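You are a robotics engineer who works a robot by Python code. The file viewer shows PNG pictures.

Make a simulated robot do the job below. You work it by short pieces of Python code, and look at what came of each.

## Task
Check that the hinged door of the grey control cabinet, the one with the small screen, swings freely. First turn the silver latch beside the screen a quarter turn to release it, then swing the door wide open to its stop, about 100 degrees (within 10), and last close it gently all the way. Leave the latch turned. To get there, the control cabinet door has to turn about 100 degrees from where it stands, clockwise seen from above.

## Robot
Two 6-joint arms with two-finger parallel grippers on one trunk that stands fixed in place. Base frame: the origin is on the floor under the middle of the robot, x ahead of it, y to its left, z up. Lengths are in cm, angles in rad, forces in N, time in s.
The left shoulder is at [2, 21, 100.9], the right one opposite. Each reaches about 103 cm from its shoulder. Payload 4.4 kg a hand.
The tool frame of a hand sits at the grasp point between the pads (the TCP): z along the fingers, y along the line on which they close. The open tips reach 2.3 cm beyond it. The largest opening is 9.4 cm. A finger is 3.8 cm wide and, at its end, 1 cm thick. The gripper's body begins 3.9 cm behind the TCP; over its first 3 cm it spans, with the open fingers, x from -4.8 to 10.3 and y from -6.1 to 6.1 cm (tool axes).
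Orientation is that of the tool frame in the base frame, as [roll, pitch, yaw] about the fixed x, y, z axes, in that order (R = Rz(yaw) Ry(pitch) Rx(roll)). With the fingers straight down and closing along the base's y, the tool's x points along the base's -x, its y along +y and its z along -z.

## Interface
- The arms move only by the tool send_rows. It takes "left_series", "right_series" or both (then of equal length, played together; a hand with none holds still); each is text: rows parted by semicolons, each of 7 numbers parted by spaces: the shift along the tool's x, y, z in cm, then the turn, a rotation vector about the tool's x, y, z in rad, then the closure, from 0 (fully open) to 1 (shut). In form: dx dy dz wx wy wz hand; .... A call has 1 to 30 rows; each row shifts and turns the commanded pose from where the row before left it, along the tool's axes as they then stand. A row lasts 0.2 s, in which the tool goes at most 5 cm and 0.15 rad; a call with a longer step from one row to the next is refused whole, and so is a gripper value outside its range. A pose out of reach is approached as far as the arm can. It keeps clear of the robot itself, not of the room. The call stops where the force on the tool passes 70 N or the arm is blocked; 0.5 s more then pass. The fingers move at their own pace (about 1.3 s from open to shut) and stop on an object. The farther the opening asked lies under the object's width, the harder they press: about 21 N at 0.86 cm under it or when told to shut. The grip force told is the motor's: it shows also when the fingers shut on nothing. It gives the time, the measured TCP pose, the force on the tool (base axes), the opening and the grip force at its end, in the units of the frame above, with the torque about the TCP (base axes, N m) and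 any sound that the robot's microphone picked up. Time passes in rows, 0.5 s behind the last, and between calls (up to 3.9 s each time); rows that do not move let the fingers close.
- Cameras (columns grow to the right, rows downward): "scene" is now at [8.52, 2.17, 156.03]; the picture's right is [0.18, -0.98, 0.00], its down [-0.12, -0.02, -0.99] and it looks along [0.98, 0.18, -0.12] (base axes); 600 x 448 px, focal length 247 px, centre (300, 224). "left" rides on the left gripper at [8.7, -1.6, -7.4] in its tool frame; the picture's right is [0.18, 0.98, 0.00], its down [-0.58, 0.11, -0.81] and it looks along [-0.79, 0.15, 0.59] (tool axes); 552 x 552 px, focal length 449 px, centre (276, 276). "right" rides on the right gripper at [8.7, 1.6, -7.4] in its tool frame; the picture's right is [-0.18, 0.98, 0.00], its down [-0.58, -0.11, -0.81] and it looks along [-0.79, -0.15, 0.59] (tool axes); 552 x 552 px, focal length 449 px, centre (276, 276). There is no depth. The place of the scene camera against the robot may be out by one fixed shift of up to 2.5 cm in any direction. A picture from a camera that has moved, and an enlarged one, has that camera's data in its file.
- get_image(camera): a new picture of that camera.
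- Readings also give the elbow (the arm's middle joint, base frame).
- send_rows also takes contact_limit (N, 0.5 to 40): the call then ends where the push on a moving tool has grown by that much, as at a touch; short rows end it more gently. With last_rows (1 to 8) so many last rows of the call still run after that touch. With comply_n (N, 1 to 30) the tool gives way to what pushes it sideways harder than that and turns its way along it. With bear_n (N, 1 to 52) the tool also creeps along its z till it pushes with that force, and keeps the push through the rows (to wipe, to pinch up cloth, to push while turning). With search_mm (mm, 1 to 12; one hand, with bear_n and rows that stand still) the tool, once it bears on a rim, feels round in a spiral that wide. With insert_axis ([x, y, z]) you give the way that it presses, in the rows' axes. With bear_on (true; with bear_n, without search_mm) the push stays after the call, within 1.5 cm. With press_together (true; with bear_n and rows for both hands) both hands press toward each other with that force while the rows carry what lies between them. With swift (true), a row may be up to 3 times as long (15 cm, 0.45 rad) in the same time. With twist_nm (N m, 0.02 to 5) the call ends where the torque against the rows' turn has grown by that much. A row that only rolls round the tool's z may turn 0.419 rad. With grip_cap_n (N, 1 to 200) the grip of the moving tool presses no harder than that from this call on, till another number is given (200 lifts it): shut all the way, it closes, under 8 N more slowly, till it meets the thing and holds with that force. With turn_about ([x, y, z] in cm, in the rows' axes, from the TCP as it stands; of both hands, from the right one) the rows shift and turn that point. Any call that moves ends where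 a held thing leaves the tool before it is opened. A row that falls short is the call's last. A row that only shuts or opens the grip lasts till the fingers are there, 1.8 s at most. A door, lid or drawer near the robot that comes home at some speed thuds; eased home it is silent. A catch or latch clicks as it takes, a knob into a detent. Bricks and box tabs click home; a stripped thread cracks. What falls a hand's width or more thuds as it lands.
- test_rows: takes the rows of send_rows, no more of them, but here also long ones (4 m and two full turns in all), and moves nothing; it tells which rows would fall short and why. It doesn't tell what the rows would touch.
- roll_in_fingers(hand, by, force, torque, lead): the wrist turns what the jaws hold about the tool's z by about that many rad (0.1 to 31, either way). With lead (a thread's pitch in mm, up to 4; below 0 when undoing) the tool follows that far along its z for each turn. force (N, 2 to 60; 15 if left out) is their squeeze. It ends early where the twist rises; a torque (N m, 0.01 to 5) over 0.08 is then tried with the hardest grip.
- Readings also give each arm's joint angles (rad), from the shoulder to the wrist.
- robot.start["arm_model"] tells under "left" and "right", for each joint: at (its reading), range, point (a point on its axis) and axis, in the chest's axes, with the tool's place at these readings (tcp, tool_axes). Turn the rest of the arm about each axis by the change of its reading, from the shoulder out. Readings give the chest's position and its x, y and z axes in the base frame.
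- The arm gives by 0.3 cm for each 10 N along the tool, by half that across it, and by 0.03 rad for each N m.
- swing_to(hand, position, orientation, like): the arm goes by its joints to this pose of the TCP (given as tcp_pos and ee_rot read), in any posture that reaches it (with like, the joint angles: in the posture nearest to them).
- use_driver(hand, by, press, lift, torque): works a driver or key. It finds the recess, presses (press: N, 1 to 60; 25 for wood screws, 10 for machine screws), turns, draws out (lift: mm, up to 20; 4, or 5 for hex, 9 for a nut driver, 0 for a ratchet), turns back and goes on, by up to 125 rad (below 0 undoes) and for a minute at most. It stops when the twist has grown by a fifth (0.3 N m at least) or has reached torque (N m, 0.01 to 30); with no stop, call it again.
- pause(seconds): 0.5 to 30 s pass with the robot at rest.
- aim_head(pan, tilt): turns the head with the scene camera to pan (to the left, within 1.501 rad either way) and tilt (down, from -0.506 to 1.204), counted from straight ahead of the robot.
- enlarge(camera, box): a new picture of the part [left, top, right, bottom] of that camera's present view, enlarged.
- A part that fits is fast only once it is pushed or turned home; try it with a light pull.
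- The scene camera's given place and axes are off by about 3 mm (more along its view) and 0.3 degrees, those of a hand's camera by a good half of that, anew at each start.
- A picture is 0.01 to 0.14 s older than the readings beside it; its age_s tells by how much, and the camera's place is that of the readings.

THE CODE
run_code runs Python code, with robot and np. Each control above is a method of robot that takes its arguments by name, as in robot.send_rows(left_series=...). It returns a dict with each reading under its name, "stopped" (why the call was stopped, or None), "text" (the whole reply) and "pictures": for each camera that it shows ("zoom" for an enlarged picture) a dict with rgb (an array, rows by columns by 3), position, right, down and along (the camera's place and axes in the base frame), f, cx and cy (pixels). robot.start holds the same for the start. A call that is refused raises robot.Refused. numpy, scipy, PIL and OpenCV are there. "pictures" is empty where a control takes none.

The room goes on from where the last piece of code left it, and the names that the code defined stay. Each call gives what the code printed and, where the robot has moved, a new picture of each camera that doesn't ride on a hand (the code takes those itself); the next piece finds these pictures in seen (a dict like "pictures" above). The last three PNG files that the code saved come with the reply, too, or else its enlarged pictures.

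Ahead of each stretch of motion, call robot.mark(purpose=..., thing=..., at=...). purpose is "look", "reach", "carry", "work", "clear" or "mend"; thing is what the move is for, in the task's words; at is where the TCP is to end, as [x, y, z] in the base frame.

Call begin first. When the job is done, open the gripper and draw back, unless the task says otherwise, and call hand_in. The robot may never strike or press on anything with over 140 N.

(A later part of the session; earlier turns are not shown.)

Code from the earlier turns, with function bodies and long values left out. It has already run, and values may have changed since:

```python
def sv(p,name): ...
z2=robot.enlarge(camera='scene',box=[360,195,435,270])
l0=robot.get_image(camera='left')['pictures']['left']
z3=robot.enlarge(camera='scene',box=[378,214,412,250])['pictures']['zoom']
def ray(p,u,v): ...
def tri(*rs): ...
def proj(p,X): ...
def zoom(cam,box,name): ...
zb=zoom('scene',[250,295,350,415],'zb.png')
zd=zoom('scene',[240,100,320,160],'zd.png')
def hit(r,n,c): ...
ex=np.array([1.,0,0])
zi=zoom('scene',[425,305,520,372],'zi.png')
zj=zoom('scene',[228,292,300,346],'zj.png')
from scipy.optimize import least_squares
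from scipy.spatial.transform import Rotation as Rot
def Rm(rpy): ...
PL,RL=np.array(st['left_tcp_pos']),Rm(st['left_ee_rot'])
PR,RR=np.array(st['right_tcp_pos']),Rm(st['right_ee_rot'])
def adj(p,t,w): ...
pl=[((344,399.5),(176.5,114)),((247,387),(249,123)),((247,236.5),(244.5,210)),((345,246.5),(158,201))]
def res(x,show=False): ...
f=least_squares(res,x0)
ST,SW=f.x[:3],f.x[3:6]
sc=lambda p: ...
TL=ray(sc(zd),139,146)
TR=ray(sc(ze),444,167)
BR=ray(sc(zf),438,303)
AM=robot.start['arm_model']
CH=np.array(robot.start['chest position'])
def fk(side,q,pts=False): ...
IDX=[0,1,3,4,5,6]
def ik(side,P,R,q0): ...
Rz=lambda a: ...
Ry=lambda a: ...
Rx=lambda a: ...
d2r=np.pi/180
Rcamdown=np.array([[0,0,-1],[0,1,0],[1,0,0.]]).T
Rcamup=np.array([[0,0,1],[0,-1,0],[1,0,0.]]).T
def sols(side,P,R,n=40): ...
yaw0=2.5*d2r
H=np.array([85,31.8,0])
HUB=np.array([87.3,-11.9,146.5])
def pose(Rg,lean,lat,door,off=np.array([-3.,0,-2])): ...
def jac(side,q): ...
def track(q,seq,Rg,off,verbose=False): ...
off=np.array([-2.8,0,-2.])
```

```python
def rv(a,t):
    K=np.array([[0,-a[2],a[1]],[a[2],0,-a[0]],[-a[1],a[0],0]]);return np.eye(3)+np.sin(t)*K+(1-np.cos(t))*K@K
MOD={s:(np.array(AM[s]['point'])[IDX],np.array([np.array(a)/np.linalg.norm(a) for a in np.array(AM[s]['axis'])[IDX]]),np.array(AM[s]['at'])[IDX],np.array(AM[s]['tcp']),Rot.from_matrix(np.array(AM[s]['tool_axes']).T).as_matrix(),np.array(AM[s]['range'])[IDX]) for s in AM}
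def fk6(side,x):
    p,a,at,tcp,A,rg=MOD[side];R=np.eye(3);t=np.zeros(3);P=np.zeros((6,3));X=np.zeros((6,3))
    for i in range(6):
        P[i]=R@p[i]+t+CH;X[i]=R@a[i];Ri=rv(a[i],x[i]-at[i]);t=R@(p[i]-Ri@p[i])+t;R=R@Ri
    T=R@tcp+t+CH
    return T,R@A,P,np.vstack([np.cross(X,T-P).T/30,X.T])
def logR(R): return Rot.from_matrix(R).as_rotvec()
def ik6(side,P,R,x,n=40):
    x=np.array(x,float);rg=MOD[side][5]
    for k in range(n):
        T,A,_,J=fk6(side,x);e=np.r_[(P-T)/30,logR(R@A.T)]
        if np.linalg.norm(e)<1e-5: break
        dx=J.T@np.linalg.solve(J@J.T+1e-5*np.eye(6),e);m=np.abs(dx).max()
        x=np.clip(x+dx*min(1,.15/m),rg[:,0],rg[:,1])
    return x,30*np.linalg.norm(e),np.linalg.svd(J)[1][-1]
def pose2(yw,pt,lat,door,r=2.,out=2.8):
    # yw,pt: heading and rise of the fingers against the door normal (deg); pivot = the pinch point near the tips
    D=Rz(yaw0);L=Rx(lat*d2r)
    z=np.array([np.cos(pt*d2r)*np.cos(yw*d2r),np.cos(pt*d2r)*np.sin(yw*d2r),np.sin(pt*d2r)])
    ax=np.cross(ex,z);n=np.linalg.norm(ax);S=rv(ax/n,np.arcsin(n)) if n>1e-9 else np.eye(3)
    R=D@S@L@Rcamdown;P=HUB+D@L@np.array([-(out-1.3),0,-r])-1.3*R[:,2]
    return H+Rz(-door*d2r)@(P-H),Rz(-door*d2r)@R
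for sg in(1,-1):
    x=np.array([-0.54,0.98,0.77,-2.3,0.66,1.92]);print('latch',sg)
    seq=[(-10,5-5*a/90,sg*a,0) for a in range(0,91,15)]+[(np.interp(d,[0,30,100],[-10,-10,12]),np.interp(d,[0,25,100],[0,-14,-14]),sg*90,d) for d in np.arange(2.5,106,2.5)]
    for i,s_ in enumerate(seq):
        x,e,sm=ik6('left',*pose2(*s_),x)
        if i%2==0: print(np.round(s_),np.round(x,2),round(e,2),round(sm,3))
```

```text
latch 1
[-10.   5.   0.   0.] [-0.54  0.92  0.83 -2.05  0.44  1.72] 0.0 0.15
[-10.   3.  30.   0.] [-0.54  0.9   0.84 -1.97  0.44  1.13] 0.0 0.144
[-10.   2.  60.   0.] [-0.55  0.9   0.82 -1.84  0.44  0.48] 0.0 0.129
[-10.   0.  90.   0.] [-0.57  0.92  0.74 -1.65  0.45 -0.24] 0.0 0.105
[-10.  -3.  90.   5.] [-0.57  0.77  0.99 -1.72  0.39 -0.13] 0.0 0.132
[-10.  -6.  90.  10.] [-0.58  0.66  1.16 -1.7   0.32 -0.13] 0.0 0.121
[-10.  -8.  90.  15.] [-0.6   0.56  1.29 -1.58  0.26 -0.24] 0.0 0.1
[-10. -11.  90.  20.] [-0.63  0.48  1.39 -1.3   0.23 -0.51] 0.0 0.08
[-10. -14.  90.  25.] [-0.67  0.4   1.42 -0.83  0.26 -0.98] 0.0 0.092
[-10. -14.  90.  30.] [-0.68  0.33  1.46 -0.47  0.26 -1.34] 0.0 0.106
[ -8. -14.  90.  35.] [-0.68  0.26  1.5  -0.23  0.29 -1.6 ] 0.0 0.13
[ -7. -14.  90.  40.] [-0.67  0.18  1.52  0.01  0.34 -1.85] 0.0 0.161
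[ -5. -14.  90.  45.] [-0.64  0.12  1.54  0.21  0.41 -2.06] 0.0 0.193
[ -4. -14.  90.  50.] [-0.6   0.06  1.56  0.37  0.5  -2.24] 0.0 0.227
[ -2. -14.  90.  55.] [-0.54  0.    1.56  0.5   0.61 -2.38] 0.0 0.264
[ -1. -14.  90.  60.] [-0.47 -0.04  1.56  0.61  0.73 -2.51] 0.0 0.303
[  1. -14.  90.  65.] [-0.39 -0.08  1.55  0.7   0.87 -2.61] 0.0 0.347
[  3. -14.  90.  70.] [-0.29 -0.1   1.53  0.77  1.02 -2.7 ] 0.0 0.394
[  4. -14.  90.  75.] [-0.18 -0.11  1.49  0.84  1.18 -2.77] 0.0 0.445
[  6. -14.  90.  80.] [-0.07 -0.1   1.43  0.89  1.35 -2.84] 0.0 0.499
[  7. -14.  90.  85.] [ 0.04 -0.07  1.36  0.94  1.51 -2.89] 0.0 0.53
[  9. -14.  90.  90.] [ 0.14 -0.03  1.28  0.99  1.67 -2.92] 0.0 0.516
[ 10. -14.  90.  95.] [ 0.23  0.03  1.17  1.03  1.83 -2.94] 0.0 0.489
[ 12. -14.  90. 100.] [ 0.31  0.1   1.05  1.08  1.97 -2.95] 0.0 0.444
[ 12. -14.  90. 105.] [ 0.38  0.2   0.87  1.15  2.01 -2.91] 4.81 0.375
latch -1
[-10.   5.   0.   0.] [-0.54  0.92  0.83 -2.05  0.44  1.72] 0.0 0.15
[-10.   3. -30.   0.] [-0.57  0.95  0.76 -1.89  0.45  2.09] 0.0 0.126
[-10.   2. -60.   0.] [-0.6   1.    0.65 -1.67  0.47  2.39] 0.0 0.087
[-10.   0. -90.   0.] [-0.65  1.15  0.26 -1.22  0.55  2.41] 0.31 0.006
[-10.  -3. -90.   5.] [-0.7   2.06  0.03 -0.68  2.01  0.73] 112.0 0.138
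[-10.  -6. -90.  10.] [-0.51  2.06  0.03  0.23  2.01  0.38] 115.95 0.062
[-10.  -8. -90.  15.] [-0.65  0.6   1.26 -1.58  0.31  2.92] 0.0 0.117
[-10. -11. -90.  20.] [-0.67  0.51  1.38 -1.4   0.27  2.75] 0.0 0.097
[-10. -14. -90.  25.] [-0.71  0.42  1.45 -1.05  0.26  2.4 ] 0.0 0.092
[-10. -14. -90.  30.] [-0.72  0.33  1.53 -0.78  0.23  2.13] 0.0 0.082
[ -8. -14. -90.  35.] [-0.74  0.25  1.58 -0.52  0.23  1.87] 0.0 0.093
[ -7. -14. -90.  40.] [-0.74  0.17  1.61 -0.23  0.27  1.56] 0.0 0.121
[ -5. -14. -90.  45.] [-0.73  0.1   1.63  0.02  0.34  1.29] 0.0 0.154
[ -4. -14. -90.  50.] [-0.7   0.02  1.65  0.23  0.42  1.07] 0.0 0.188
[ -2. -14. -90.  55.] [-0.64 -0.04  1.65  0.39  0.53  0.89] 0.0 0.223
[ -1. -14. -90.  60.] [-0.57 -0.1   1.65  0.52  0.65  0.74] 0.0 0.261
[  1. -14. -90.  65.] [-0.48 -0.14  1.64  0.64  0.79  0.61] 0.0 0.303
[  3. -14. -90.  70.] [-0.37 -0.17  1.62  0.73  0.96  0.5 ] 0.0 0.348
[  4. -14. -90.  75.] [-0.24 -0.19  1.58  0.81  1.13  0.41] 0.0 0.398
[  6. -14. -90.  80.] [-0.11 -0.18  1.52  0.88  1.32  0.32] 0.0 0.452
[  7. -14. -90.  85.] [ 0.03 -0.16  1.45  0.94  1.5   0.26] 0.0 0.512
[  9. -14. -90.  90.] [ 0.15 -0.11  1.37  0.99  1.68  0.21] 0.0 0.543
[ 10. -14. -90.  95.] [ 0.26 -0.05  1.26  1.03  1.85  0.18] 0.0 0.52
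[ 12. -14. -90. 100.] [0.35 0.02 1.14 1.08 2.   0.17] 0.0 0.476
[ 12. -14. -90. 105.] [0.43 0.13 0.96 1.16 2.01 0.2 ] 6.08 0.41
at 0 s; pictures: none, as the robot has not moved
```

```python
last=robot.start
def cur(side): return np.array(last[side+'_tcp_pos']),Rm(last[side+'_ee_rot'])
def q6(side): return np.array(last[side+'_joint angles'])[IDX]
def rows(P,R,poses,g):
    out=[];g=np.broadcast_to(g,len(poses))
    for (P2,R2),h in zip(poses,g):
        d=R.T@(P2-P);w=logR(R.T@R2);out.append(' '.join('%.4f'%v for v in d)+' '+' '.join('%.5f'%v for v in w)+' %.3f'%h);P,R=P2,R2
    return '; '.join(out)
ss=lambda t:(lambda u:u*u*(3-2*u))(np.clip(t,0,1))
def lerp(A,B,s,sr=None):
    sr=s if sr is None else sr
    return A[0]+(B[0]-A[0])*s,A[1]@Rot.from_rotvec(logR(A[1].T@B[1])*sr).as_matrix()
Pg,Rg=pose2(-8,5,0,0)
preL=(Pg-12*Rg[:,2]+np.array([0,1.5,-2.5]),Rg)
outR=(np.array([48,-40,120.]),Rz(-0.3)@cur('right')[1])
N=22
pathL=[lerp(cur('left'),preL,ss((i-1)/(N-1)),ss(i/N)) for i in range(1,N+1)]
pathR=[lerp(cur('right'),outR,ss(i/14)) for i in range(1,N+1)]
xl,xr=q6('left'),q6('right')
for a,b in zip(pathL,pathR):
    xl,e,s=ik6('left',*a,xl);xr,e2,s2=ik6('right',*b,xr)
    wl,wr=fk6('left',xl)[2][4],fk6('right',xr)[2][4]
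    print(np.round(a[0],1),np.round(xl,2),round(e,2),round(s,2),np.round(wl),np.round(wr),round(e2,2))
print(robot.test_rows(left_series=rows(*cur('left'),pathL,0.3),right_series=rows(*cur('right'),pathR,0))['text'])
```

```text
[ 58.1  21.  126.4] [-0.37  0.35  1.44 -0.33  1.48  0.42] 0.0 0.47 [ 58.  21. 144.] [ 58. -21. 144.] 0.0
[ 58.2  20.8 126.5] [-0.38  0.34  1.45 -0.34  1.45  0.43] 0.0 0.47 [ 58.  21. 144.] [ 57. -22. 144.] 0.0
[ 58.5  20.3 126.8] [-0.39  0.33  1.47 -0.36  1.41  0.44] 0.0 0.47 [ 57.  20. 144.] [ 57. -23. 143.] 0.0
[ 58.9  19.3 127.2] [-0.41  0.33  1.49 -0.38  1.35  0.47] 0.0 0.46 [ 56.  19. 145.] [ 56. -25. 143.] 0.0
[ 59.5  18.1 127.8] [-0.43  0.32  1.51 -0.41  1.28  0.5 ] 0.0 0.45 [ 56.  18. 145.] [ 55. -27. 142.] 0.0
[ 60.2  16.7 128.5] [-0.46  0.31  1.53 -0.46  1.2   0.54] 0.0 0.44 [ 55.  17. 145.] [ 54. -29. 142.] 0.0
[ 61.   15.  129.3] [-0.49  0.31  1.55 -0.51  1.11  0.59] 0.0 0.42 [ 54.  15. 146.] [ 53. -31. 141.] 0.0
[ 61.9  13.2 130.2] [-0.51  0.31  1.58 -0.59  1.02  0.65] 0.0 0.4 [ 53.  14. 146.] [ 52. -33. 140.] 0.0
[ 62.8  11.2 131.1] [-0.54  0.31  1.61 -0.69  0.93  0.74] 0.0 0.37 [ 53.  12. 146.] [ 51. -34. 140.] 0.0
[ 63.8   9.1 132.1] [-0.56  0.31  1.64 -0.81  0.83  0.85] 0.0 0.33 [ 52.  10. 145.] [ 50. -36. 139.] 0.0
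[ 64.9   7.  133.1] [-0.58  0.33  1.66 -0.96  0.74  0.98] 0.0 0.29 [ 52.   8. 145.] [ 49. -38. 138.] 0.0
[ 65.9   4.8 134.1] [-0.58  0.34  1.68 -1.15  0.67  1.15] 0.0 0.26 [ 52.   6. 145.] [ 49. -39. 138.] 0.0
[ 66.9   2.7 135.2] [-0.58  0.36  1.7  -1.37  0.62  1.33] 0.0 0.24 [ 52.   4. 144.] [ 48. -40. 138.] 0.0
[ 67.9   0.6 136.2] [-0.58  0.39  1.69 -1.59  0.59  1.52] 0.0 0.24 [ 52.   2. 143.] [ 48. -40. 138.] 0.0
[ 68.9  -1.4 137.1] [-0.57  0.42  1.67 -1.79  0.59  1.69] 0.0 0.24 [ 52.  -0. 142.] [ 48. -40. 138.] 0.0
[ 69.7  -3.2 138. ] [-0.57  0.46  1.65 -1.97  0.6   1.83] 0.0 0.26 [ 53.  -2. 142.] [ 48. -40. 138.] 0.0
[ 70.5  -4.9 138.8] [-0.57  0.49  1.61 -2.11  0.62  1.95] 0.0 0.27 [ 53.  -3. 141.] [ 48. -40. 138.] 0.0
[ 71.2  -6.3 139.5] [-0.57  0.52  1.57 -2.22  0.65  2.03] 0.0 0.29 [ 54.  -5. 140.] [ 48. -40. 138.] 0.0
[ 71.8  -7.5 140. ] [-0.57  0.55  1.54 -2.3   0.67  2.09] 0.0 0.31 [ 54.  -6. 140.] [ 48. -40. 138.] 0.0
[ 72.2  -8.4 140.5] [-0.57  0.57  1.51 -2.36  0.69  2.13] 0.0 0.32 [ 55.  -7. 140.] [ 48. -40. 138.] 0.0
[ 72.5  -9.  140.7] [-0.57  0.59  1.49 -2.4   0.7   2.15] 0.0 0.33 [ 55.  -7. 139.] [ 48. -40. 138.] 0.0
[ 72.6  -9.2 140.8] [-0.57  0.59  1.48 -2.41  0.7   2.16] 0.0 0.33 [ 55.  -8. 139.] [ 48. -40. 138.] 0.0
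every row is in reach
at 0 s; pictures: scene
```

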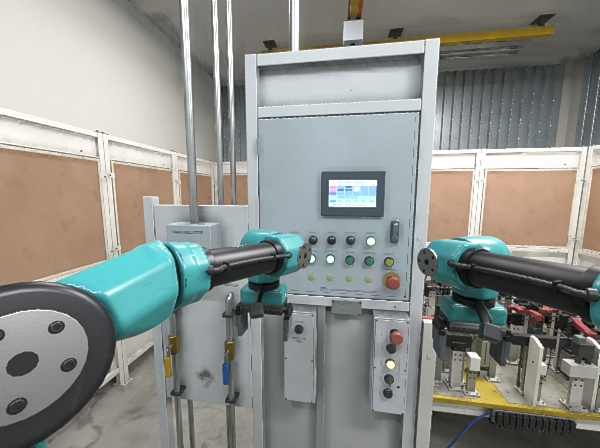

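```python
robot.mark(purpose='reach',thing='silver latch',at=[float(v) for v in preL[0]])
last=robot.send_rows(left_series=rows(*cur('left'),pathL,np.linspace(0,.35,N)),right_series=rows(*cur('right'),pathR,0))
print(last['text'])
l1=robot.get_image(camera='left')['pictures']['left'];sv(l1,'l1.png')
c=proj(l1,HUB+[-1,0,-2]);print(c)
l1z=zoom('left',[int(max(0,c[0]-110)),int(max(0,c[1]-110)),int(c[0]+110),int(max(0,c[1]-110))+220],'l1z.png')
```

```text
time: 5.0
left_tcp_pos: [72.64, -9.26, 140.84]
left_ee_rot: [0.047, 1.482, -0.045]
left_contact_force: [0.5, -0.2, -0.4]
left_moment: [0.02, 0.03, -0.01]
left_gripper_width: 6.01
left_gripper_force: 0.0
left_joint angles: [-0.569, 0.593, 0.0, 1.48, -2.405, 0.703, 2.159]
left_elbow: [26.97, 18.34, 140.83]
right_tcp_pos: [48.06, -40.09, 120.05]
right_ee_rot: [3.139, -0.002, 2.846]
right_contact_force: [-0.8, -0.1, -0.3]
right_moment: [-0.03, 0.0, -0.03]
right_gripper_width: 9.38
right_gripper_force: 0.2
right_joint angles: [-0.03, 0.096, 0.0, 1.784, -0.363, 1.292, 0.431]
right_elbow: [10.63, -36.66, 144.51]
left joints allow a turn about the tool's z of: [5.061, -0.873]
right joints allow a turn about the tool's z of: [2.443, -3.316]
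chest position: [0.07, 0.03, 100.86]
chest axes: [[1.0, 0.0, 0.0], [0.0, 1.0, 0.0], [0.0, 0.0, 1.0]]
head pan, tilt: [0.187, 0.124]
[240.2792535   48.95131466]
at 5 s; pictures: scene, l1.png, l1z.png
```

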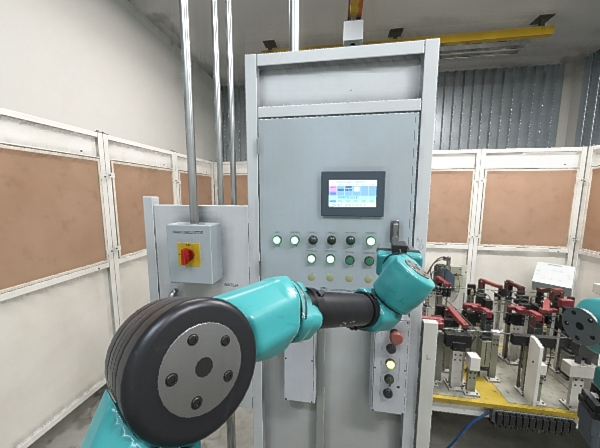

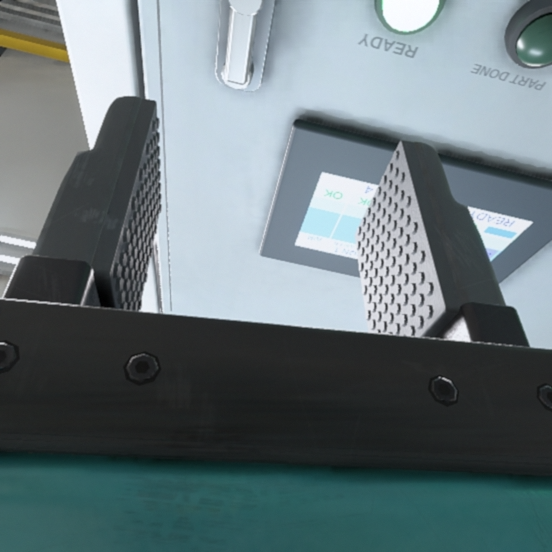

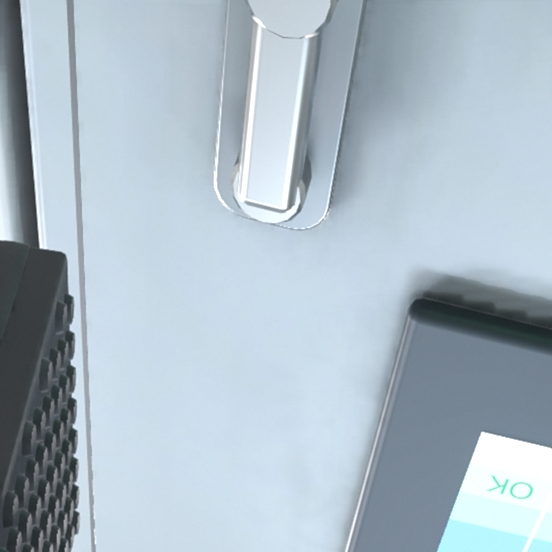

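```python
la=zoom('left',[195,0,295,100],'la.png')
lb=zoom('left',[250,0,552,302],'lb.png')
zk=zoom('scene',[330,165,400,250],'zk.png')
z2p=z2['pictures']['zoom']
```

```text
at 5 s; pictures: la.png, lb.png, zk.png
```

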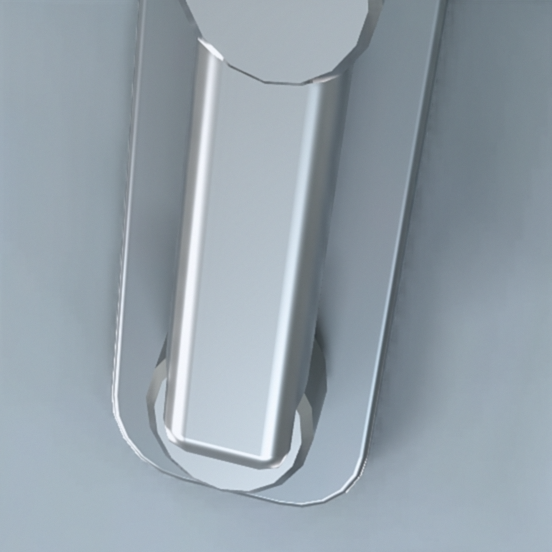

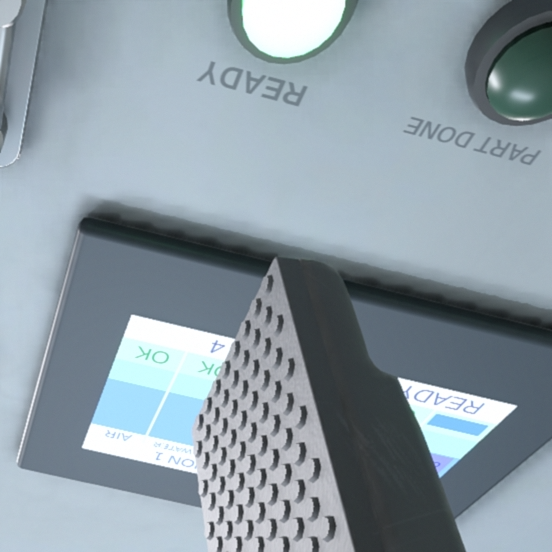

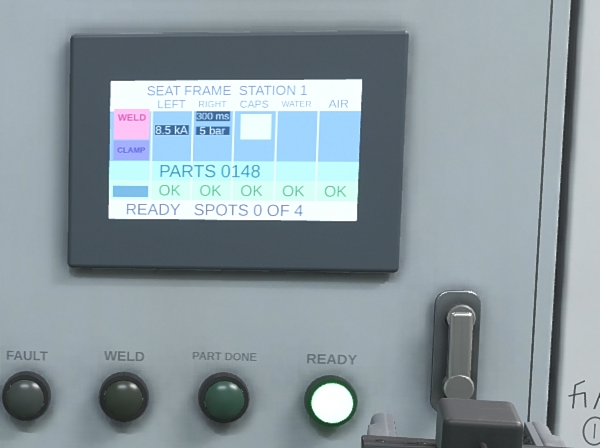

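```python
LT,LW=f.x[16:19],f.x[10:13]
lc=lambda p:adj(p,LT*0,LW*0)
M=[('disp BR',zk,(356.5,221),lb,(131.5,315)),('disp TR',zk,(362,79),lb,(82,447)),('disp BL',zk,(108.5,218.5),lb,(517.5,405)),
('READY Y top',z2p,(170,222.5),lb,(197,82)),('READY R bot',z2p,(113.5,233.5),lb,(308,86)),('PART P bot',zk,(192.5,360),lb,(541,149)),('DONE E top',zk,(257,353),lb,(403.5,131)),
('bar top',z3,(310,130),la,(220,457)),('knob top',z3,(304,278),la,(276,82)),('hub top',z3,(309,113),la,(220,489)),('plate top',z3,(301,78),la,(232,493))]
for nm,a,A,b,B in M: 
    X,e=tri(ray(sc(a),*A),ray(b,*B));print(nm,np.round(X,2),e)
```

```text
disp BR [ 87.3   -5.79 152.14] [0.01, 0.01]
disp TR [ 87.32  -5.78 160.42] [0.01, 0.01]
disp BL [ 86.89   8.87 152.13] [0.07, 0.07]
READY Y top [ 88.23  -6.19 144.02] [0.01, 0.01]
READY R bot [ 88.14  -3.27 143.35] [0.0, 0.0]
PART P bot [ 87.96   3.62 143.42] [0.03, 0.03]
DONE E top [ 88.07  -0.23 143.93] [0.07, 0.07]
bar top [ 86.93 -11.95 146.83] [0.07, 0.07]
knob top [ 86.79 -11.9  143.12] [0.01, 0.01]
hub top [ 87.01 -11.93 147.24] [0.06, 0.06]
plate top [ 88.03 -11.89 148.  ] [0.06, 0.06]
at 5 s; pictures: none, as the robot has not moved
```

```python
yaw0=2.0*d2r;nD=Rz(yaw0)@ex
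HUB=np.array([88.37,-11.9,146.55])
print('TL',hit(TL,nD,nD@HUB),'TR',hit(TR,nD,nD@HUB),'BR',hit(BR,nD,nD@HUB))
for o in(0,.3,.6): print('hinge',o,hit(ray(sc(zd),134.5,345),nD,nD@HUB-o))
H=hit(ray(sc(zd),134.5,345),nD,nD@HUB-.3);H[2]=0
def pose2(yw,pt,lat,door,r=2.,bar=1.1,beyond=.6):
    D=Rz(yaw0);L=Rx(lat*d2r)
    z=np.array([np.cos(pt*d2r)*np.cos(yw*d2r),np.cos(pt*d2r)*np.sin(yw*d2r),np.sin(pt*d2r)])
    ax=np.cross(ex,z);n=np.linalg.norm(ax);S=rv(ax/n,np.arcsin(n)) if n>1e-9 else np.eye(3)
    R=D@S@L@Rcamdown
    lv=D@L@np.array([0,0,-1.]);y=np.cross(R[:,2],lv);y/=np.linalg.norm(y);R=np.array([np.cross(y,R[:,2]),y,R[:,2]]).T
    P=HUB+D@L@np.array([-bar,0,-r])-(2.3-beyond)*R[:,2]
    return H+Rz(-door*d2r)@(P-H),Rz(-door*d2r)@R
print('model err',fk6('left',q6('left'))[0]-cur('left')[0])
for lat,x0_ in((0,[-.54,.92,.83,-2.05,.44,1.72]),(90,[-.57,.92,.74,-1.65,.45,-.24]),(-90,[-.57,.92,.74,-1.65,.45,2.8])):
  for r in(1,2,4):
    print('shut lat',lat,'r',r,' cols yaw -25..10')
    for pt in(10,5,0,-5,-10,-15):
        o=[]
        for yw in range(-25,11,5):
            x,e,s=ik6('left',*pose2(yw,pt,lat,0,r),x0_);o.append('%.3f'%s if e<.05 else '  -  ')
        print('  %4d'%pt,*o)
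for lat,x0_ in((90,[.31,.1,1.05,1.08,1.9,-2.9]),(-90,[.31,.1,1.05,1.08,1.9,.2]),(90,[.44,.1,1.5,-1.99,-1.9,-.2])):
    print('open 101',lat,x0_,'cols yaw 0..30')
    for pt in(0,-5,-10,-15,-20):
        o=[]
        for yw in range(0,31,5):
            x,e,s=ik6('left',*pose2(yw,pt,lat,101,2),x0_);o.append('%.2f/%.2f'%(x[4],x[5]) if e<.05 else '    -     ')
        print('  %4d'%pt,*o)
```

```text
TL [ 86.84216022  31.85160683 180.08154346] TR [ 88.55750088 -17.26932267 180.01392948] BR [ 88.55489019 -17.19456217 121.93702322]
hinge 0 [ 86.82876757  32.23512224 171.71698583]
hinge 0.3 [ 86.5323449   32.12744434 171.65932161]
hinge 0.6 [ 86.23592223  32.01976644 171.6016574 ]
model err [-0.01957599 -0.01914504  0.1823056 ]
shut lat 0 r 1  cols yaw -25..10
    10   -   0.097 0.125 0.138 0.135 0.108   -     -  
     5 0.044 0.073 0.094 0.104 0.095 0.034   -     -  
     0 0.029 0.047 0.062 0.058   -     -     -     -  
    -5   -     -     -     -     -     -     -     -  
   -10   -     -     -     -     -     -     -     -  
   -15   -     -     -     -     -     -     -     -  
shut lat 0 r 2  cols yaw -25..10
    10   -   0.108 0.140 0.156 0.158 0.140 0.086   -  
     5 0.049 0.084 0.109 0.124 0.123 0.095   -     -  
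     0 0.031 0.059 0.080 0.088 0.072   -     -     -  
    -5   -   0.028 0.028   -     -     -     -     -  
   -10   -     -     -     -     -     -     -     -  
   -15   -     -     -     -     -     -     -     -  
shut lat 0 r 4  cols yaw -25..10
    10   -   0.129 0.168 0.188 0.196 0.188 0.159 0.089
     5 0.043 0.104 0.135 0.155 0.163 0.153 0.116   -  
     0 0.048 0.080 0.106 0.124 0.127 0.108 0.000   -  
    -5 0.048 0.064 0.082 0.091 0.077   -     -     -  
   -10   -   0.003 0.009   -     -     -     -     -  
   -15   -     -     -     -     -     -     -     -  
shut lat 90 r 1  cols yaw -25..10
    10   -   0.088 0.116 0.130 0.128 0.101   -     -  
     5 0.037 0.065 0.086 0.096 0.086 0.020   -     -  
     0 0.026 0.039 0.051 0.042   -     -     -     -  
    -5   -     -     -     -     -     -     -     -  
   -10   -     -     -     -     -     -     -     -  
   -15   -     -     -     -     -     -     -     -  
shut lat 90 r 2  cols yaw -25..10
    10   -   0.089 0.122 0.140 0.144 0.128 0.073   -  
     5 0.038 0.069 0.093 0.108 0.107 0.077   -     -  
     0 0.034 0.046 0.064 0.069 0.041   -     -     -  
    -5   -     -     -     -     -     -     -     -  
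   -10   -     -     -     -     -     -     -     -  
   -15   -     -     -     -     -     -     -     -  
shut lat 90 r 4  cols yaw -25..10
    10   -   0.085 0.130 0.155 0.167 0.165 0.141 0.072
     5 0.031 0.072 0.102 0.124 0.134 0.127 0.088   -  
     0 0.031 0.052 0.078 0.094 0.096 0.068   -     -  
    -5   -   0.040 0.048 0.039   -     -     -     -  
   -10   -     -     -     -     -     -     -     -  
   -15   -     -     -     -     -     -     -     -  
shut lat -90 r 1  cols yaw -25..10
    10   -     -     -     -     -     -     -     -  
     5 0.029 0.052 0.064 0.055   -     -     -     -  
     0   -     -     -     -     -     -     -     -  
    -5   -     -     -     -     -     -     -     -  
   -10   -     -     -     -     -     -     -     -  
   -15   -     -     -     -     -     -     -     -  
shut lat -90 r 2  cols yaw -25..10
    10   -     -     -     -   0.016   -     -     -  
     5 0.020 0.040 0.042   -     -     -     -     -  
     0   -     -     -     -     -     -     -     -  
    -5   -     -     -     -     -     -     -     -  
   -10   -     -     -     -     -     -     -     -  
   -15   -     -     -     -     -     -     -     -  
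shut lat -90 r 4  cols yaw -25..10
    10   -     -     -     -     -     -     -     -  
     5   -     -     -     -     -     -     -     -  
     0   -     -     -     -     -     -     -     -  
    -5   -     -     -     -     -     -     -     -  
   -10   -     -     -     -     -     -     -     -  
   -15   -     -     -     -     -     -     -     -  
open 101 90 [0.31, 0.1, 1.05, 1.08, 1.9, -2.9] cols yaw 0..30
     0     -          -          -      1.96/-2.94 1.88/-2.96 1.79/-2.97 1.70/-2.99
    -5     -          -          -      1.97/-2.95 1.88/-2.97 1.79/-2.99     -     
   -10     -          -          -      1.97/-2.95 1.89/-2.98 1.80/-3.00     -     
   -15     -          -          -      1.99/-2.97 1.90/-2.99     -          -     
   -20     -          -          -      2.00/-2.98 1.91/-3.00     -          -     
open 101 -90 [0.31, 0.1, 1.05, 1.08, 1.9, 0.2] cols yaw 0..30
     0     -          -          -      2.00/0.18 1.92/0.16 1.84/0.15 1.76/0.14
    -5     -          -          -      2.01/0.17 1.93/0.15 1.84/0.13 1.76/0.12
   -10     -          -          -          -      1.93/0.13 1.84/0.12 1.76/0.10
   -15     -          -          -          -      1.93/0.12 1.85/0.10 1.76/0.08
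   -20     -          -          -          -      1.94/0.11 1.85/0.08 1.77/0.06
open 101 90 [0.44, 0.1, 1.5, -1.99, -1.9, -0.2] cols yaw 0..30
     0     -          -          -      -1.93/-0.21 -1.85/-0.22 -1.77/-0.22 -1.69/-0.23
    -5     -          -          -      -1.93/-0.21 -1.85/-0.23 -1.77/-0.24 -1.69/-0.25
   -10     -          -          -      -1.94/-0.22 -1.86/-0.23 -1.78/-0.25 -1.69/-0.26
   -15     -          -          -      -1.94/-0.23 -1.86/-0.24 -1.78/-0.26 -1.70/-0.28
   -20     -          -          -      -1.95/-0.23 -1.87/-0.25 -1.79/-0.27 -1.71/-0.29
at 5 s; pictures: none, as the robot has not moved
```

```python
G=pose2(0,8,0,0,2.1)
pre2=(G[0]-3.0*G[1][:,2],G[1])
A=cur('left');N=9
path=[lerp(A,pre2,ss(i/N)) for i in range(1,N+1)]
print(G[0],pre2[0])
robot.mark(purpose='reach',thing='silver latch',at=[float(v) for v in G[0]])
last=robot.send_rows(left_series=rows(*A,path,np.linspace(.38,.6,N)))
print(last['text'])
l2=robot.get_image(camera='left')['pictures']['left'];sv(l2,'l2.png')
c=proj(l2,HUB+[-1,0,-2.3]);print(c)
l2z=zoom('left',[int(max(0,c[0]-100)),int(max(0,c[1]-100)),int(c[0]+100),int(max(0,c[1]-100))+200],'l2z.png')
```

```text
[ 85.58823989 -11.9971412  144.21340573] [ 82.61924542 -12.10082078 143.79588643]
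time: 7.4
left_tcp_pos: [82.6, -12.13, 143.78]
left_ee_rot: [0.015, 1.429, 0.046]
left_contact_force: [0.1, -0.6, 0.1]
left_moment: [0.01, 0.01, -0.01]
left_gripper_width: 3.7
left_gripper_force: 0.0
left_joint angles: [-0.576, 0.904, 0.0, 0.909, -2.149, 0.672, 1.822]
left_elbow: [34.97, 9.71, 132.09]
right_tcp_pos: [48.06, -40.09, 120.05]
right_ee_rot: [3.141, 0.0, 2.845]
right_contact_force: [-1.2, 0.7, 0.8]
right_moment: [0.0, 0.0, 0.02]
right_gripper_width: 9.38
right_gripper_force: 0.1
right_joint angles: [-0.03, 0.096, 0.0, 1.784, -0.363, 1.292, 0.431]
right_elbow: [10.63, -36.66, 144.51]
left joints allow a turn about the tool's z of: [4.712, -1.047]
chest position: [0.07, 0.03, 100.86]
chest axes: [[1.0, 0.0, 0.0], [0.0, 1.0, 0.0], [0.0, 0.0, 1.0]]
head pan, tilt: [0.187, 0.124]
[283.49981345 124.74936934]
at 7 s; pictures: scene, l2.png, l2z.png
```

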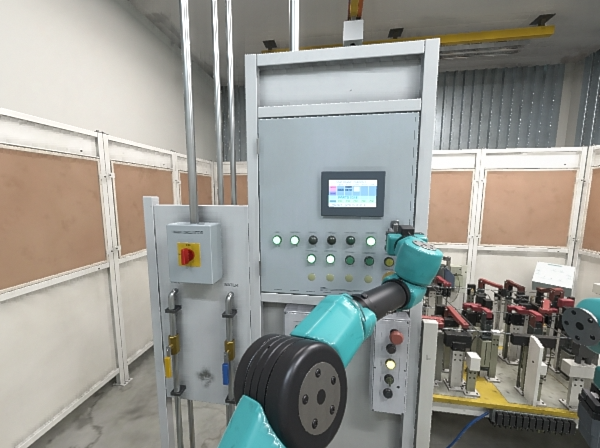

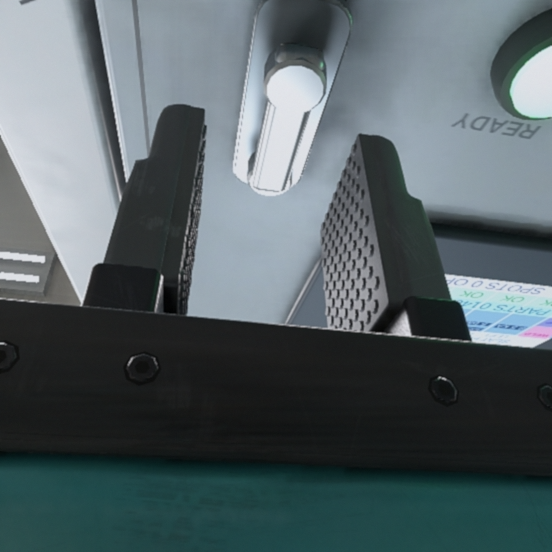

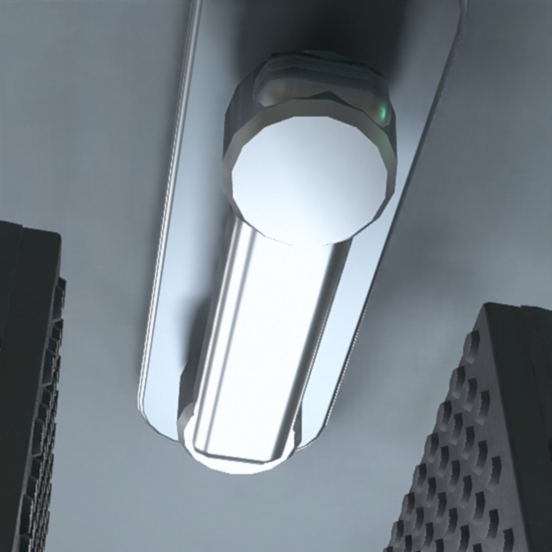

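```python
l2a=zoom('left',[225,130,315,220],'l2a.png')
l2b=zoom('left',[240,0,360,120],'l2b.png')
l2c=zoom('left',[432,60,552,180],'l2c.png')
```

```text
at 7 s; pictures: l2a.png, l2b.png, l2c.png
```

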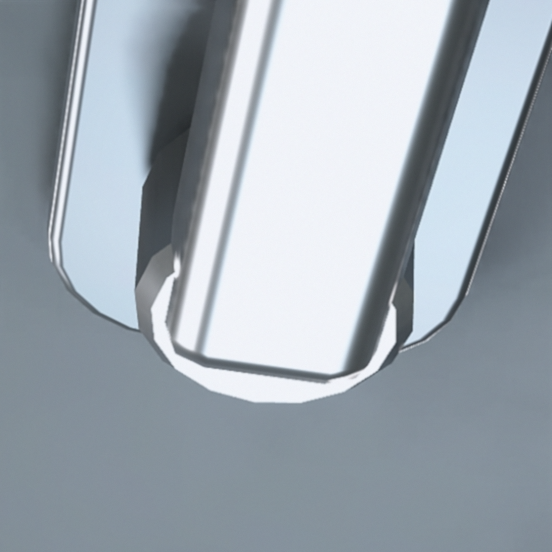

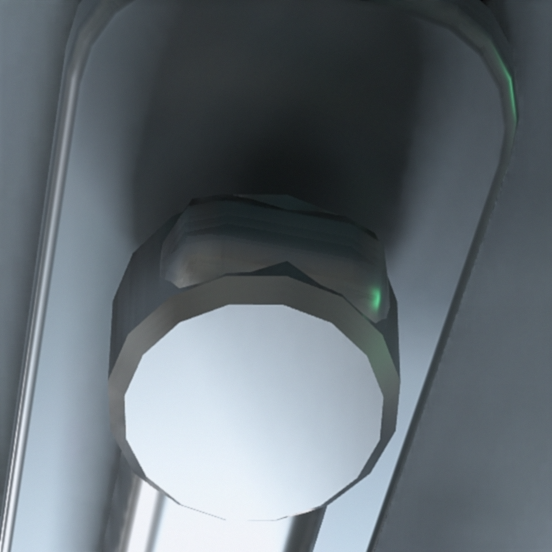

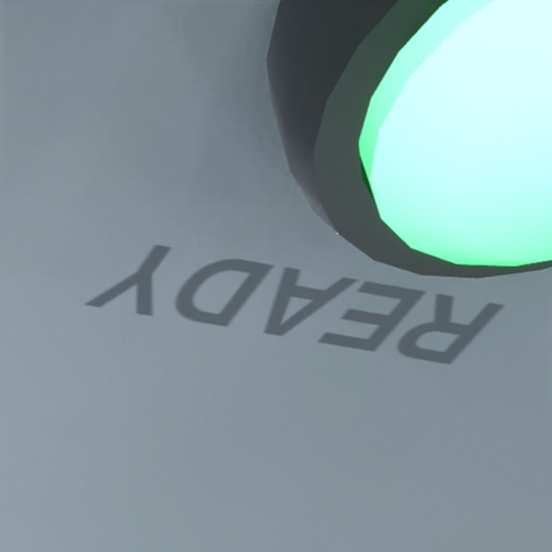

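```python
M=[('READY Y top',z2p,(170,222.5),lb,(197,82),l2c,(86,304)),('READY R bot',z2p,(113.5,233.5),lb,(308,86),l2c,(504,305)),
('bar top',z3,(310,130),la,(220,457),l2a,(265,370)),('knob top',z3,(304,278),la,(276,82),l2b,(240,520)),('hub top',z3,(309,113),la,(220,489),l2a,(265,402))]
for nm,a,A,b,B,c,C in M: 
    r1,r2,r3=ray(sc(a),*A),ray(b,*B),ray(c,*C)
    print(nm,*[(np.round(t[0],2),t[1]) for t in (tri(r1,r3),tri(r2,r3),tri(r1,r2,r3))])
print('knob c',tri(ray(sc(z3),303,308),ray(l2b,254,416)))
print('plate bot',tri(ray(sc(z3),288,367),ray(l2b,290,-25)))
print('plate corner',tri(ray(sc(z3),344,335),ray(l2b,72,75)),tri(ray(sc(z3),237,335),ray(l2b,508,120)))
print('plate corner top',tri(ray(sc(z3),352,110),ray(l2a,56,255)),tri(ray(sc(z3),245,110),ray(l2a,463,295)))
P,R=cur('left')
for nm,uv,y in[('tipL',(204,108),-1.85),('tipR',(359,134),1.85),('shoulderR',(321,232),1.85),('baseR',(388,296),1.85)]:
    X=hit(ray(l2,*uv),R[:,1],R[:,1]@P+y);print(nm,np.round(R.T@(X-P),2), np.round(R.T@(hit(ray(l2,*uv),R[:,2],R[:,2]@P+2.3)-P),2))
for uv in[(215,0),(491,0)]: print(hit(ray(l2a,*uv),ex,87.15))
for uv in[(109,400),(399,410)]: print(hit(ray(l2b,*uv),ex,86.85))
```

```text
READY Y top (array([ 88.13,  -6.15, 144.02]), [0.02, 0.02]) (array([ 87.96,  -6.24, 143.87]), [0.01, 0.01]) (array([ 88.15,  -6.17, 144.01]), [0.02, 0.05, 0.04])
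READY R bot (array([ 87.97,  -3.23, 143.36]), [0.03, 0.03]) (array([ 87.79,  -3.38, 143.18]), [0.01, 0.01]) (array([ 88.01,  -3.26, 143.34]), [0.04, 0.06, 0.06])
bar top (array([ 86.81, -11.91, 146.84]), [0.05, 0.05]) (array([ 86.6 , -11.99, 146.61]), [0.0, 0.0]) (array([ 86.83, -11.95, 146.82]), [0.08, 0.08, 0.05])
knob top (array([ 86.69, -11.87, 143.14]), [0.0, 0.0]) (array([ 86.52, -11.9 , 142.99]), [0.01, 0.01]) (array([ 86.71, -11.88, 143.12]), [0.02, 0.04, 0.03])
hub top (array([ 86.89, -11.86, 147.25]), [0.03, 0.03]) (array([ 86.65, -11.95, 146.97]), [0.02, 0.02]) (array([ 86.92, -11.9 , 147.23]), [0.06, 0.09, 0.04])
knob c (array([ 86.73444541, -11.91605547, 142.38647916]), [0.03, 0.03])
plate bot (array([ 88.22695525, -11.9830902 , 140.62843515]), [0.12, 0.12])
plate corner (array([ 88.22341082, -13.19423935, 141.4578746 ]), [0.01, 0.01]) (array([ 88.31809499, -10.6057407 , 141.3377187 ]), [0.02, 0.02])
plate corner top (array([ 87.85536733, -13.11349025, 147.24949659]), [0.08, 0.08]) (array([ 87.88662562, -10.56770325, 147.20139246]), [0.08, 0.08])
tipL [ 7.2  -1.85 -5.37] [ 2.02 -2.29  2.3 ]
tipR [1.68 1.85 2.78] [2.01 1.68 2.3 ]
shoulderR [-2.23  1.85  2.69] [-1.81  1.71  2.3 ]
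baseR [ 1.71  1.85 -2.5 ] [-4.95  5.28  2.3 ]
[ 87.15       -12.62777167 144.38982359]
[ 87.15       -11.23227942 144.13888864]
[ 86.85       -12.80214451 142.53646915]
[ 86.85       -11.0727637  142.29728377]
at 7 s; pictures: none, as the robot has not moved
```

```python
fa=zoom('left',[130,90,290,250],'fa.png')
fb=zoom('left',[280,110,440,270],'fb.png')
fc=zoom('scene',[378,214,428,252],'fc.png')
P,R=cur('left');w=last['left_gripper_width']
for x_ in(1.9,-1.9):
    print(proj(fa,P+R@np.array([x_,-w/2,2.3])),proj(fb,P+R@np.array([x_,w/2,2.3])))
    print('scene',[np.round(proj(sc(fc),P+R@np.array([x_,y_,2.3])),1) for y_ in(w/2+1,w/2,-w/2,-w/2-1)])
```

```text
[315.60161631  87.38113629] [288.91104739  98.30961992]
scene [array([111.4, 305.4]), array([151.7, 306.5]), array([302.2, 310.9]), array([343.3, 312.1])]
[278.91207735 447.506596  ] [153.11863418 428.68278523]
scene [array([122.1, 164.3]), array([163. , 165.2]), array([315.6, 168.6]), array([357.2, 169.5])]
at 7 s; pictures: fa.png, fb.png, fc.png
```

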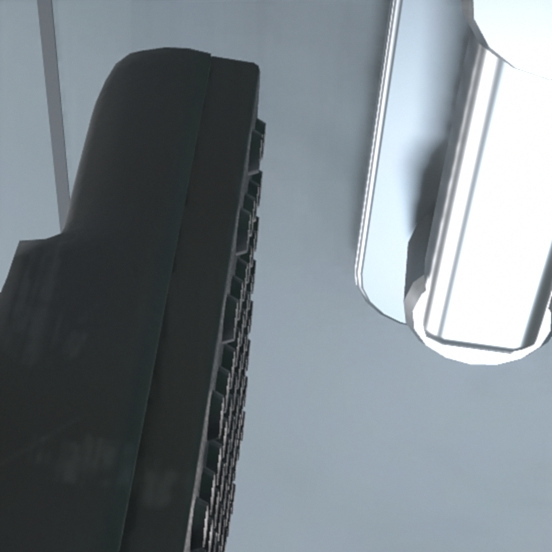

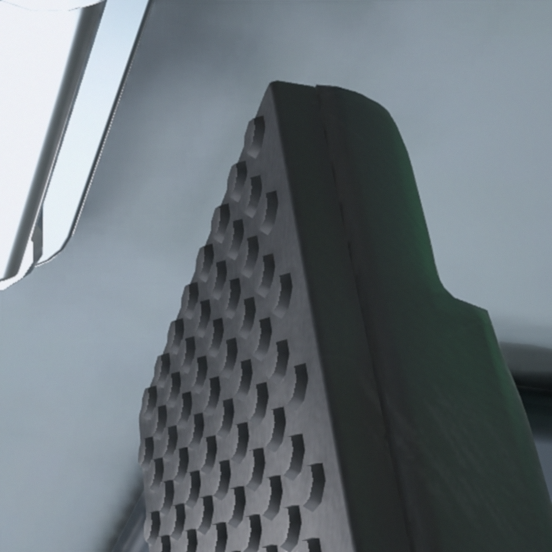

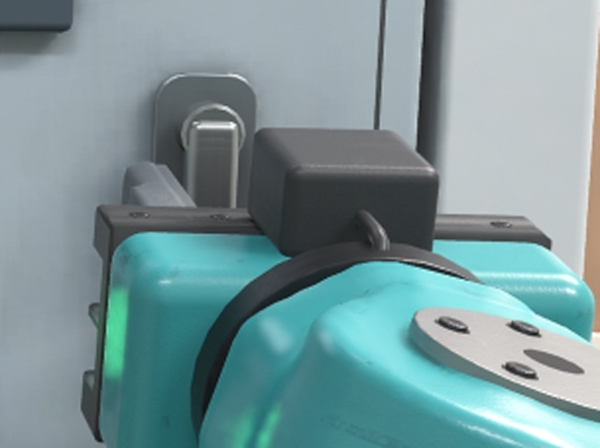

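```python
P1,R1=np.array([72.64,-9.26,140.84]),Rm([0.047,1.482,-0.045]);P2,R2=cur('left')
for p,P,R in((l0,PL,RL),(l1,P1,R1),(l2,P2,R2)): print(np.round(R.T@(p['position']-P),2),np.round(R.T@p['along'],4),np.round(R.T@p['right'],4))
PTS={'Ytop':[('s',z2p,(170,222.5)),(1,lb,(197,82)),(2,l2c,(86,304))],'Rbot':[('s',z2p,(113.5,233.5)),(1,lb,(308,86)),(2,l2c,(504,305))],
'bartop':[('s',z3,(310,130)),(1,la,(220,457)),(2,l2a,(265,370))],'knobtop':[('s',z3,(304,278)),(1,la,(276,82)),(2,l2b,(240,520))],'hubtop':[('s',z3,(309,113)),(1,la,(220,489)),(2,l2a,(265,402))],
'knob':[('s',z3,(303,308)),(2,l2b,(254,416))],'dBR':[('s',zk,(356.5,221)),(1,lb,(131.5,315))],'dTR':[('s',zk,(362,79)),(1,lb,(82,447))],'dBL':[('s',zk,(108.5,218.5)),(1,lb,(517.5,405))],
'P':[('s',zk,(192.5,360)),(1,lb,(541,149))],'plA':[('s',z3,(344,335)),(2,l2b,(72,75))],'plB':[('s',z3,(352,110)),(2,l2a,(56,255))]}
for i,(A,B) in enumerate(pl): PTS['box%d'%i]=[('s',zb,A),(0,l0,B)]
RS=[RL,R1,R2];PS=[PL,P1,P2]
def res2(x,show=False):
    t,w,tl,wl=x[:3],x[3:6],x[6:9],x[9:12];sx,sz,a,b,stud=x[12:17];r=[]
    def cam(k,p): return adj(p,t,w) if k=='s' else adj(p,RS[k]@tl,RS[k]@wl)
    def e(c,X,uv,sig):
        o,d=ray(c,*uv);v=(X-o)-((X-o)@d)*d;return [v@c['right']/sig,v@c['down']/sig]
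    out={}
    for nm,ob in PTS.items():
        cs=[(cam(k,p),uv) for k,p,uv in ob];X,_=tri(*[ray(c,*uv) for c,uv in cs]);out[nm]=X
        for c,uv in cs: r+=e(c,X,uv,.1 if nm[:3]=='box' else .06)
    S=lambda P,R,y:P+R@np.array([sx,y,sz])
    for y,uv in[(a,(182,157)),(b,(248,162.5)),(-a,(485,184))]: r+=e(cam('s',zi),S(PR,RR,y),uv,.08)
    for y,uv in[(a,(127,135)),(-b,(350,156)),(-a,(417,162))]: r+=e(cam('s',zj),S(PL,RL,y),uv,.08)
    for y,uv in[(-b,(142,367)),(b,(443,390)),(-a,(1,356))]: r+=e(cam(0,l0),S(PL,RL,y),uv,.06)
    for y,uv in[(a,(140,215)),(b,(220,217)),(-a,(502,224))]: r+=e(cam('s',fc),P2+R2@np.array([-sx,y,sz]),uv,.15)
    h=1.85+stud
    r+=e(cam(2,fa),P2+R2@np.array([1.9,-h,2.3]),(259,64),.06)+e(cam(2,fb),P2+R2@np.array([1.9,h,2.3]),(271,82),.06)+e(cam(2,fb),P2+R2@np.array([-1.9,h,2.3]),(143,415),.1)
    r+=e(cam('s',fc),P2+R2@np.array([-1.9,h,2.3]),(157,162),.08)
    r+=[(stud-.08)/.05,(out['dBR'][0]-out['dTR'][0])/.05,(out['dBR'][2]-out['dBL'][2])/.05]
    r+=list(t/1.5)+list(w/.004)+list(wl/.003)+list(tl/.17)
    if show:
        for k,v in out.items(): print(k,np.round(v,2))
    return np.array(r)
x0=np.zeros(17);x0[:3]=ST;x0[12:]=[2.7,-4.9,4,2.2,.08]
f2=least_squares(res2,x0);print(np.round(f2.x,4),f2.cost);print(np.round(res2(f2.x,True),1))
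```

```text
[ 8.67 -1.55 -7.48] [-0.7927  0.1481  0.5914] [ 1.835e-01  9.830e-01 -3.000e-04]
[ 8.63 -1.66 -7.48] [-0.7918  0.1479  0.5928] [0.1847 0.9828 0.0014]
[ 8.65 -1.73 -7.51] [-0.7918  0.1477  0.5926] [0.1843 0.9828 0.0012]
[-1.1411e+00  1.2416e+00  1.0560e-01 -1.4000e-03 -1.5000e-03 -2.1000e-03
 -1.2430e-01  1.7970e-01  2.5000e-02 -1.9000e-03 -6.0000e-04  1.2000e-03
  2.6229e+00 -4.8379e+00  3.9509e+00  2.1978e+00  1.0890e-01] 12.826104263716788
Ytop [ 87.9   -6.07 143.98]
Rbot [ 87.76  -3.19 143.32]
bartop [ 86.63 -11.78 146.77]
knobtop [ 86.47 -11.72 143.09]
hubtop [ 86.72 -11.74 147.17]
knob [ 86.49 -11.79 142.34]
dBR [ 87.04  -5.66 152.04]
dTR [ 87.1   -5.65 160.29]
dBL [ 86.62   8.86 152.03]
P [ 87.61   3.63 143.38]
plA [ 87.93 -13.05 141.43]
plB [ 87.66 -12.97 147.18]
box0 [85.  13.5 83.7]
box1 [84.5  22.71 83.9 ]
box2 [84.9  22.76 99.05]
box3 [85.05 13.54 99.19]
[-0.2  0.  -0.2 -0.2  0.   0.1  0.  -0.  -0.1  0.1  0.2 -0.1  0.3 -0.
  0.   0.2  0.3 -0.2 -0.6  0.1 -0.8  0.1  0.1 -0.1  0.1  0.1  0.2  0.2
 -0.1 -0.2  0.2 -0.1  0.2 -0.  -0.2  0.1 -0.2  0.  -0.4  0.1 -0.5  0.
 -0.6  0.5 -0.6  0.1 -0.1  0.1 -0.1  0.  -0.3  0.1 -0.3  0.1  0.7 -0.1
  0.7 -0.1  0.2 -0.1  0.2 -0.1  0.4 -0.1  0.4 -0.2  0.1 -0.1  0.1 -0.1
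  0.2 -0.2  0.2 -0.2  0.8  0.2  0.5  0.4  0.2  0.6 -0.3 -0.3  0.2 -0.4
 -0.2 -0.4 -1.1 -0.1 -1.4 -0.1 -0.4  0.1 -0.5 -0.1 -0.6 -0.1 -0.4 -0.
  1.8  0.1  1.7  0.2  0.6  0.4  1.3 -0.   0.6 -1.2  0.3 -0.8  0.8  0.1
 -0.4 -0.4 -0.5 -0.6 -0.2  0.4 -0.7  1.1  0.1]
at 7 s; pictures: none, as the robot has not moved
```

```python
ST,SW=f2.x[:3],f2.x[3:6]
HUB=np.array([88.08,-11.72,146.45]);yaw0=1.9*d2r;nD=Rz(yaw0)@ex
lamp=hit(ray(sc(z2p),141,276),nD,nD@HUB-.7);le=hit(ray(sc(z2p),171,276),nD,nD@HUB-.7)
print('lamp',lamp,np.linalg.norm(le-lamp),np.linalg.norm((lamp-HUB)[1:]),'screen corner',hit(ray(sc(z2p),217,130),nD,nD@HUB-.9))
H=hit(ray(sc(zd),134.5,345),nD,nD@HUB-.3);H[2]=0;print('H',H)
def pose3(yw,pt,lat,door,r=4.1,bar=1.1,beyond=.55,sh=.1):
    P,R=pose2(yw,pt,lat,door,r,bar,beyond);return P+sh*R[:,0],R
def prof(d,pm=-11): return np.interp(d,[0,10,45,100],[-3,-3,3,15]),np.interp(d,[0,22,45,100],[0,pm,pm,-4])
for pm in(-7,-9,-11,-13):
    x=q6('left');out=[]
    seq=[(0,3,0,0)]+[(-3*np.sin(a*d2r),3*np.cos(a*d2r),a,0) for a in range(10,91,10)]+[(*prof(d,pm),90,d) for d in range(1,104)]
    for s_ in seq:
        x,e,sm=ik6('left',*pose3(*s_),x);out.append(np.r_[s_,x,e,sm])
    out=np.array(out);print(pm,'max err',out[:-3,-2].max().round(2),'min s',out[15:,-1].min().round(3),'max dq/deg',np.abs(np.diff(out[10:,4:10],axis=0)).max().round(3))
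    if pm==-9: print(np.array2string(out[[0,3,6]+list(range(9,113,5))+[111,112]],precision=2,suppress_small=True,max_line_width=150))
seq=[(0,3,0,0)]+[(-3*np.sin(a*d2r),3*np.cos(a*d2r),a,0) for a in(30,60,90)]+[(*prof(d,-10),90,d) for d in list(range(4,101,4))+[102]]
print(robot.test_rows(left_series=rows(*cur('left'),[pose3(*s_) for s_ in seq],.8))['text'])
```

```text
lamp [ 87.14419105  -4.62323657 141.17875968] 1.5371629348791773 8.84025031609592 screen corner [ 87.06094539  -8.14606805 149.02727807]
H [86.32690223 32.07810385  0.        ]
-7 max err 5.21 min s 0.002 max dq/deg 1.256
-9 max err 1.52 min s 0.001 max dq/deg 0.479
[[  0.     3.     0.     0.    -0.57   0.98   0.77  -1.93   0.63   1.62   0.     0.16]
 [ -1.5    2.6   30.     0.    -0.55   0.93   0.84  -1.96   0.59   1.13   0.     0.18]
 [ -2.6    1.5   60.     0.    -0.54   0.9    0.83  -1.88   0.55   0.52   0.     0.16]
 [ -3.     0.    90.     0.    -0.56   0.93   0.71  -1.67   0.55  -0.23   0.     0.11]
 [ -3.    -2.05  90.     5.    -0.56   0.78   0.98  -1.78   0.48  -0.07   0.     0.16]
 [ -3.    -4.09  90.    10.    -0.56   0.66   1.16  -1.82   0.41  -0.02   0.     0.16]
 [ -2.14  -6.14  90.    15.    -0.56   0.56   1.3   -1.82   0.35  -0.01   0.     0.14]
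 [ -1.29  -8.18  90.    20.    -0.57   0.48   1.41  -1.77   0.29  -0.06   0.     0.12]
 [ -0.43  -9.    90.    25.    -0.56   0.39   1.52  -1.79   0.21  -0.05   0.     0.09]
 [  0.43  -9.    90.    30.    -0.52   0.31   1.61  -1.91   0.12   0.05   0.     0.06]
 [  1.29  -9.    90.    35.    -0.45   0.24   1.65  -2.36  -0.03   0.46   0.38   0.01]
 [  2.14  -9.    90.    40.    -0.58   0.16   1.75  -1.1    0.03  -0.77   0.09   0.  ]
 [  3.    -9.    90.    45.    -0.62   0.11   1.62   0.01   0.21  -1.88   0.     0.1 ]
 [  4.09  -8.55  90.    50.    -0.57   0.05   1.59   0.38   0.33  -2.26   0.     0.15]
 [  5.18  -8.09  90.    55.    -0.49   0.     1.58   0.6    0.46  -2.49   0.     0.2 ]
 [  6.27  -7.64  90.    60.    -0.41  -0.04   1.58   0.75   0.61  -2.65   0.     0.25]
 [  7.36  -7.18  90.    65.    -0.31  -0.06   1.56   0.85   0.76  -2.76   0.     0.31]
 [  8.45  -6.73  90.    70.    -0.21  -0.08   1.53   0.94   0.93  -2.84   0.     0.37]
 [  9.55  -6.27  90.    75.    -0.1   -0.08   1.49   1.     1.11  -2.9    0.     0.43]
 [ 10.64  -5.82  90.    80.     0.01  -0.06   1.44   1.05   1.28  -2.94   0.     0.49]
 [ 11.73  -5.36  90.    85.     0.12  -0.03   1.37   1.1    1.45  -2.97   0.     0.53]
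 [ 12.82  -4.91  90.    90.     0.21   0.02   1.28   1.14   1.62  -2.98   0.     0.52]
 [ 13.91  -4.45  90.    95.     0.29   0.08   1.17   1.19   1.77  -2.97   0.     0.49]
 [ 15.    -4.    90.   100.     0.36   0.15   1.05   1.24   1.92  -2.94   0.     0.45]
 [ 15.    -4.    90.   102.     0.38   0.19   0.98   1.27   1.98  -2.92   0.     0.42]
 [ 15.    -4.    90.   103.     0.39   0.21   0.95   1.28   2.01  -2.9    0.11   0.41]]
-11 max err 0.0 min s 0.033 max dq/deg 0.175
-13 max err 0.0 min s 0.066 max dq/deg 0.105
every row is in reach
at 7 s; pictures: scene
```

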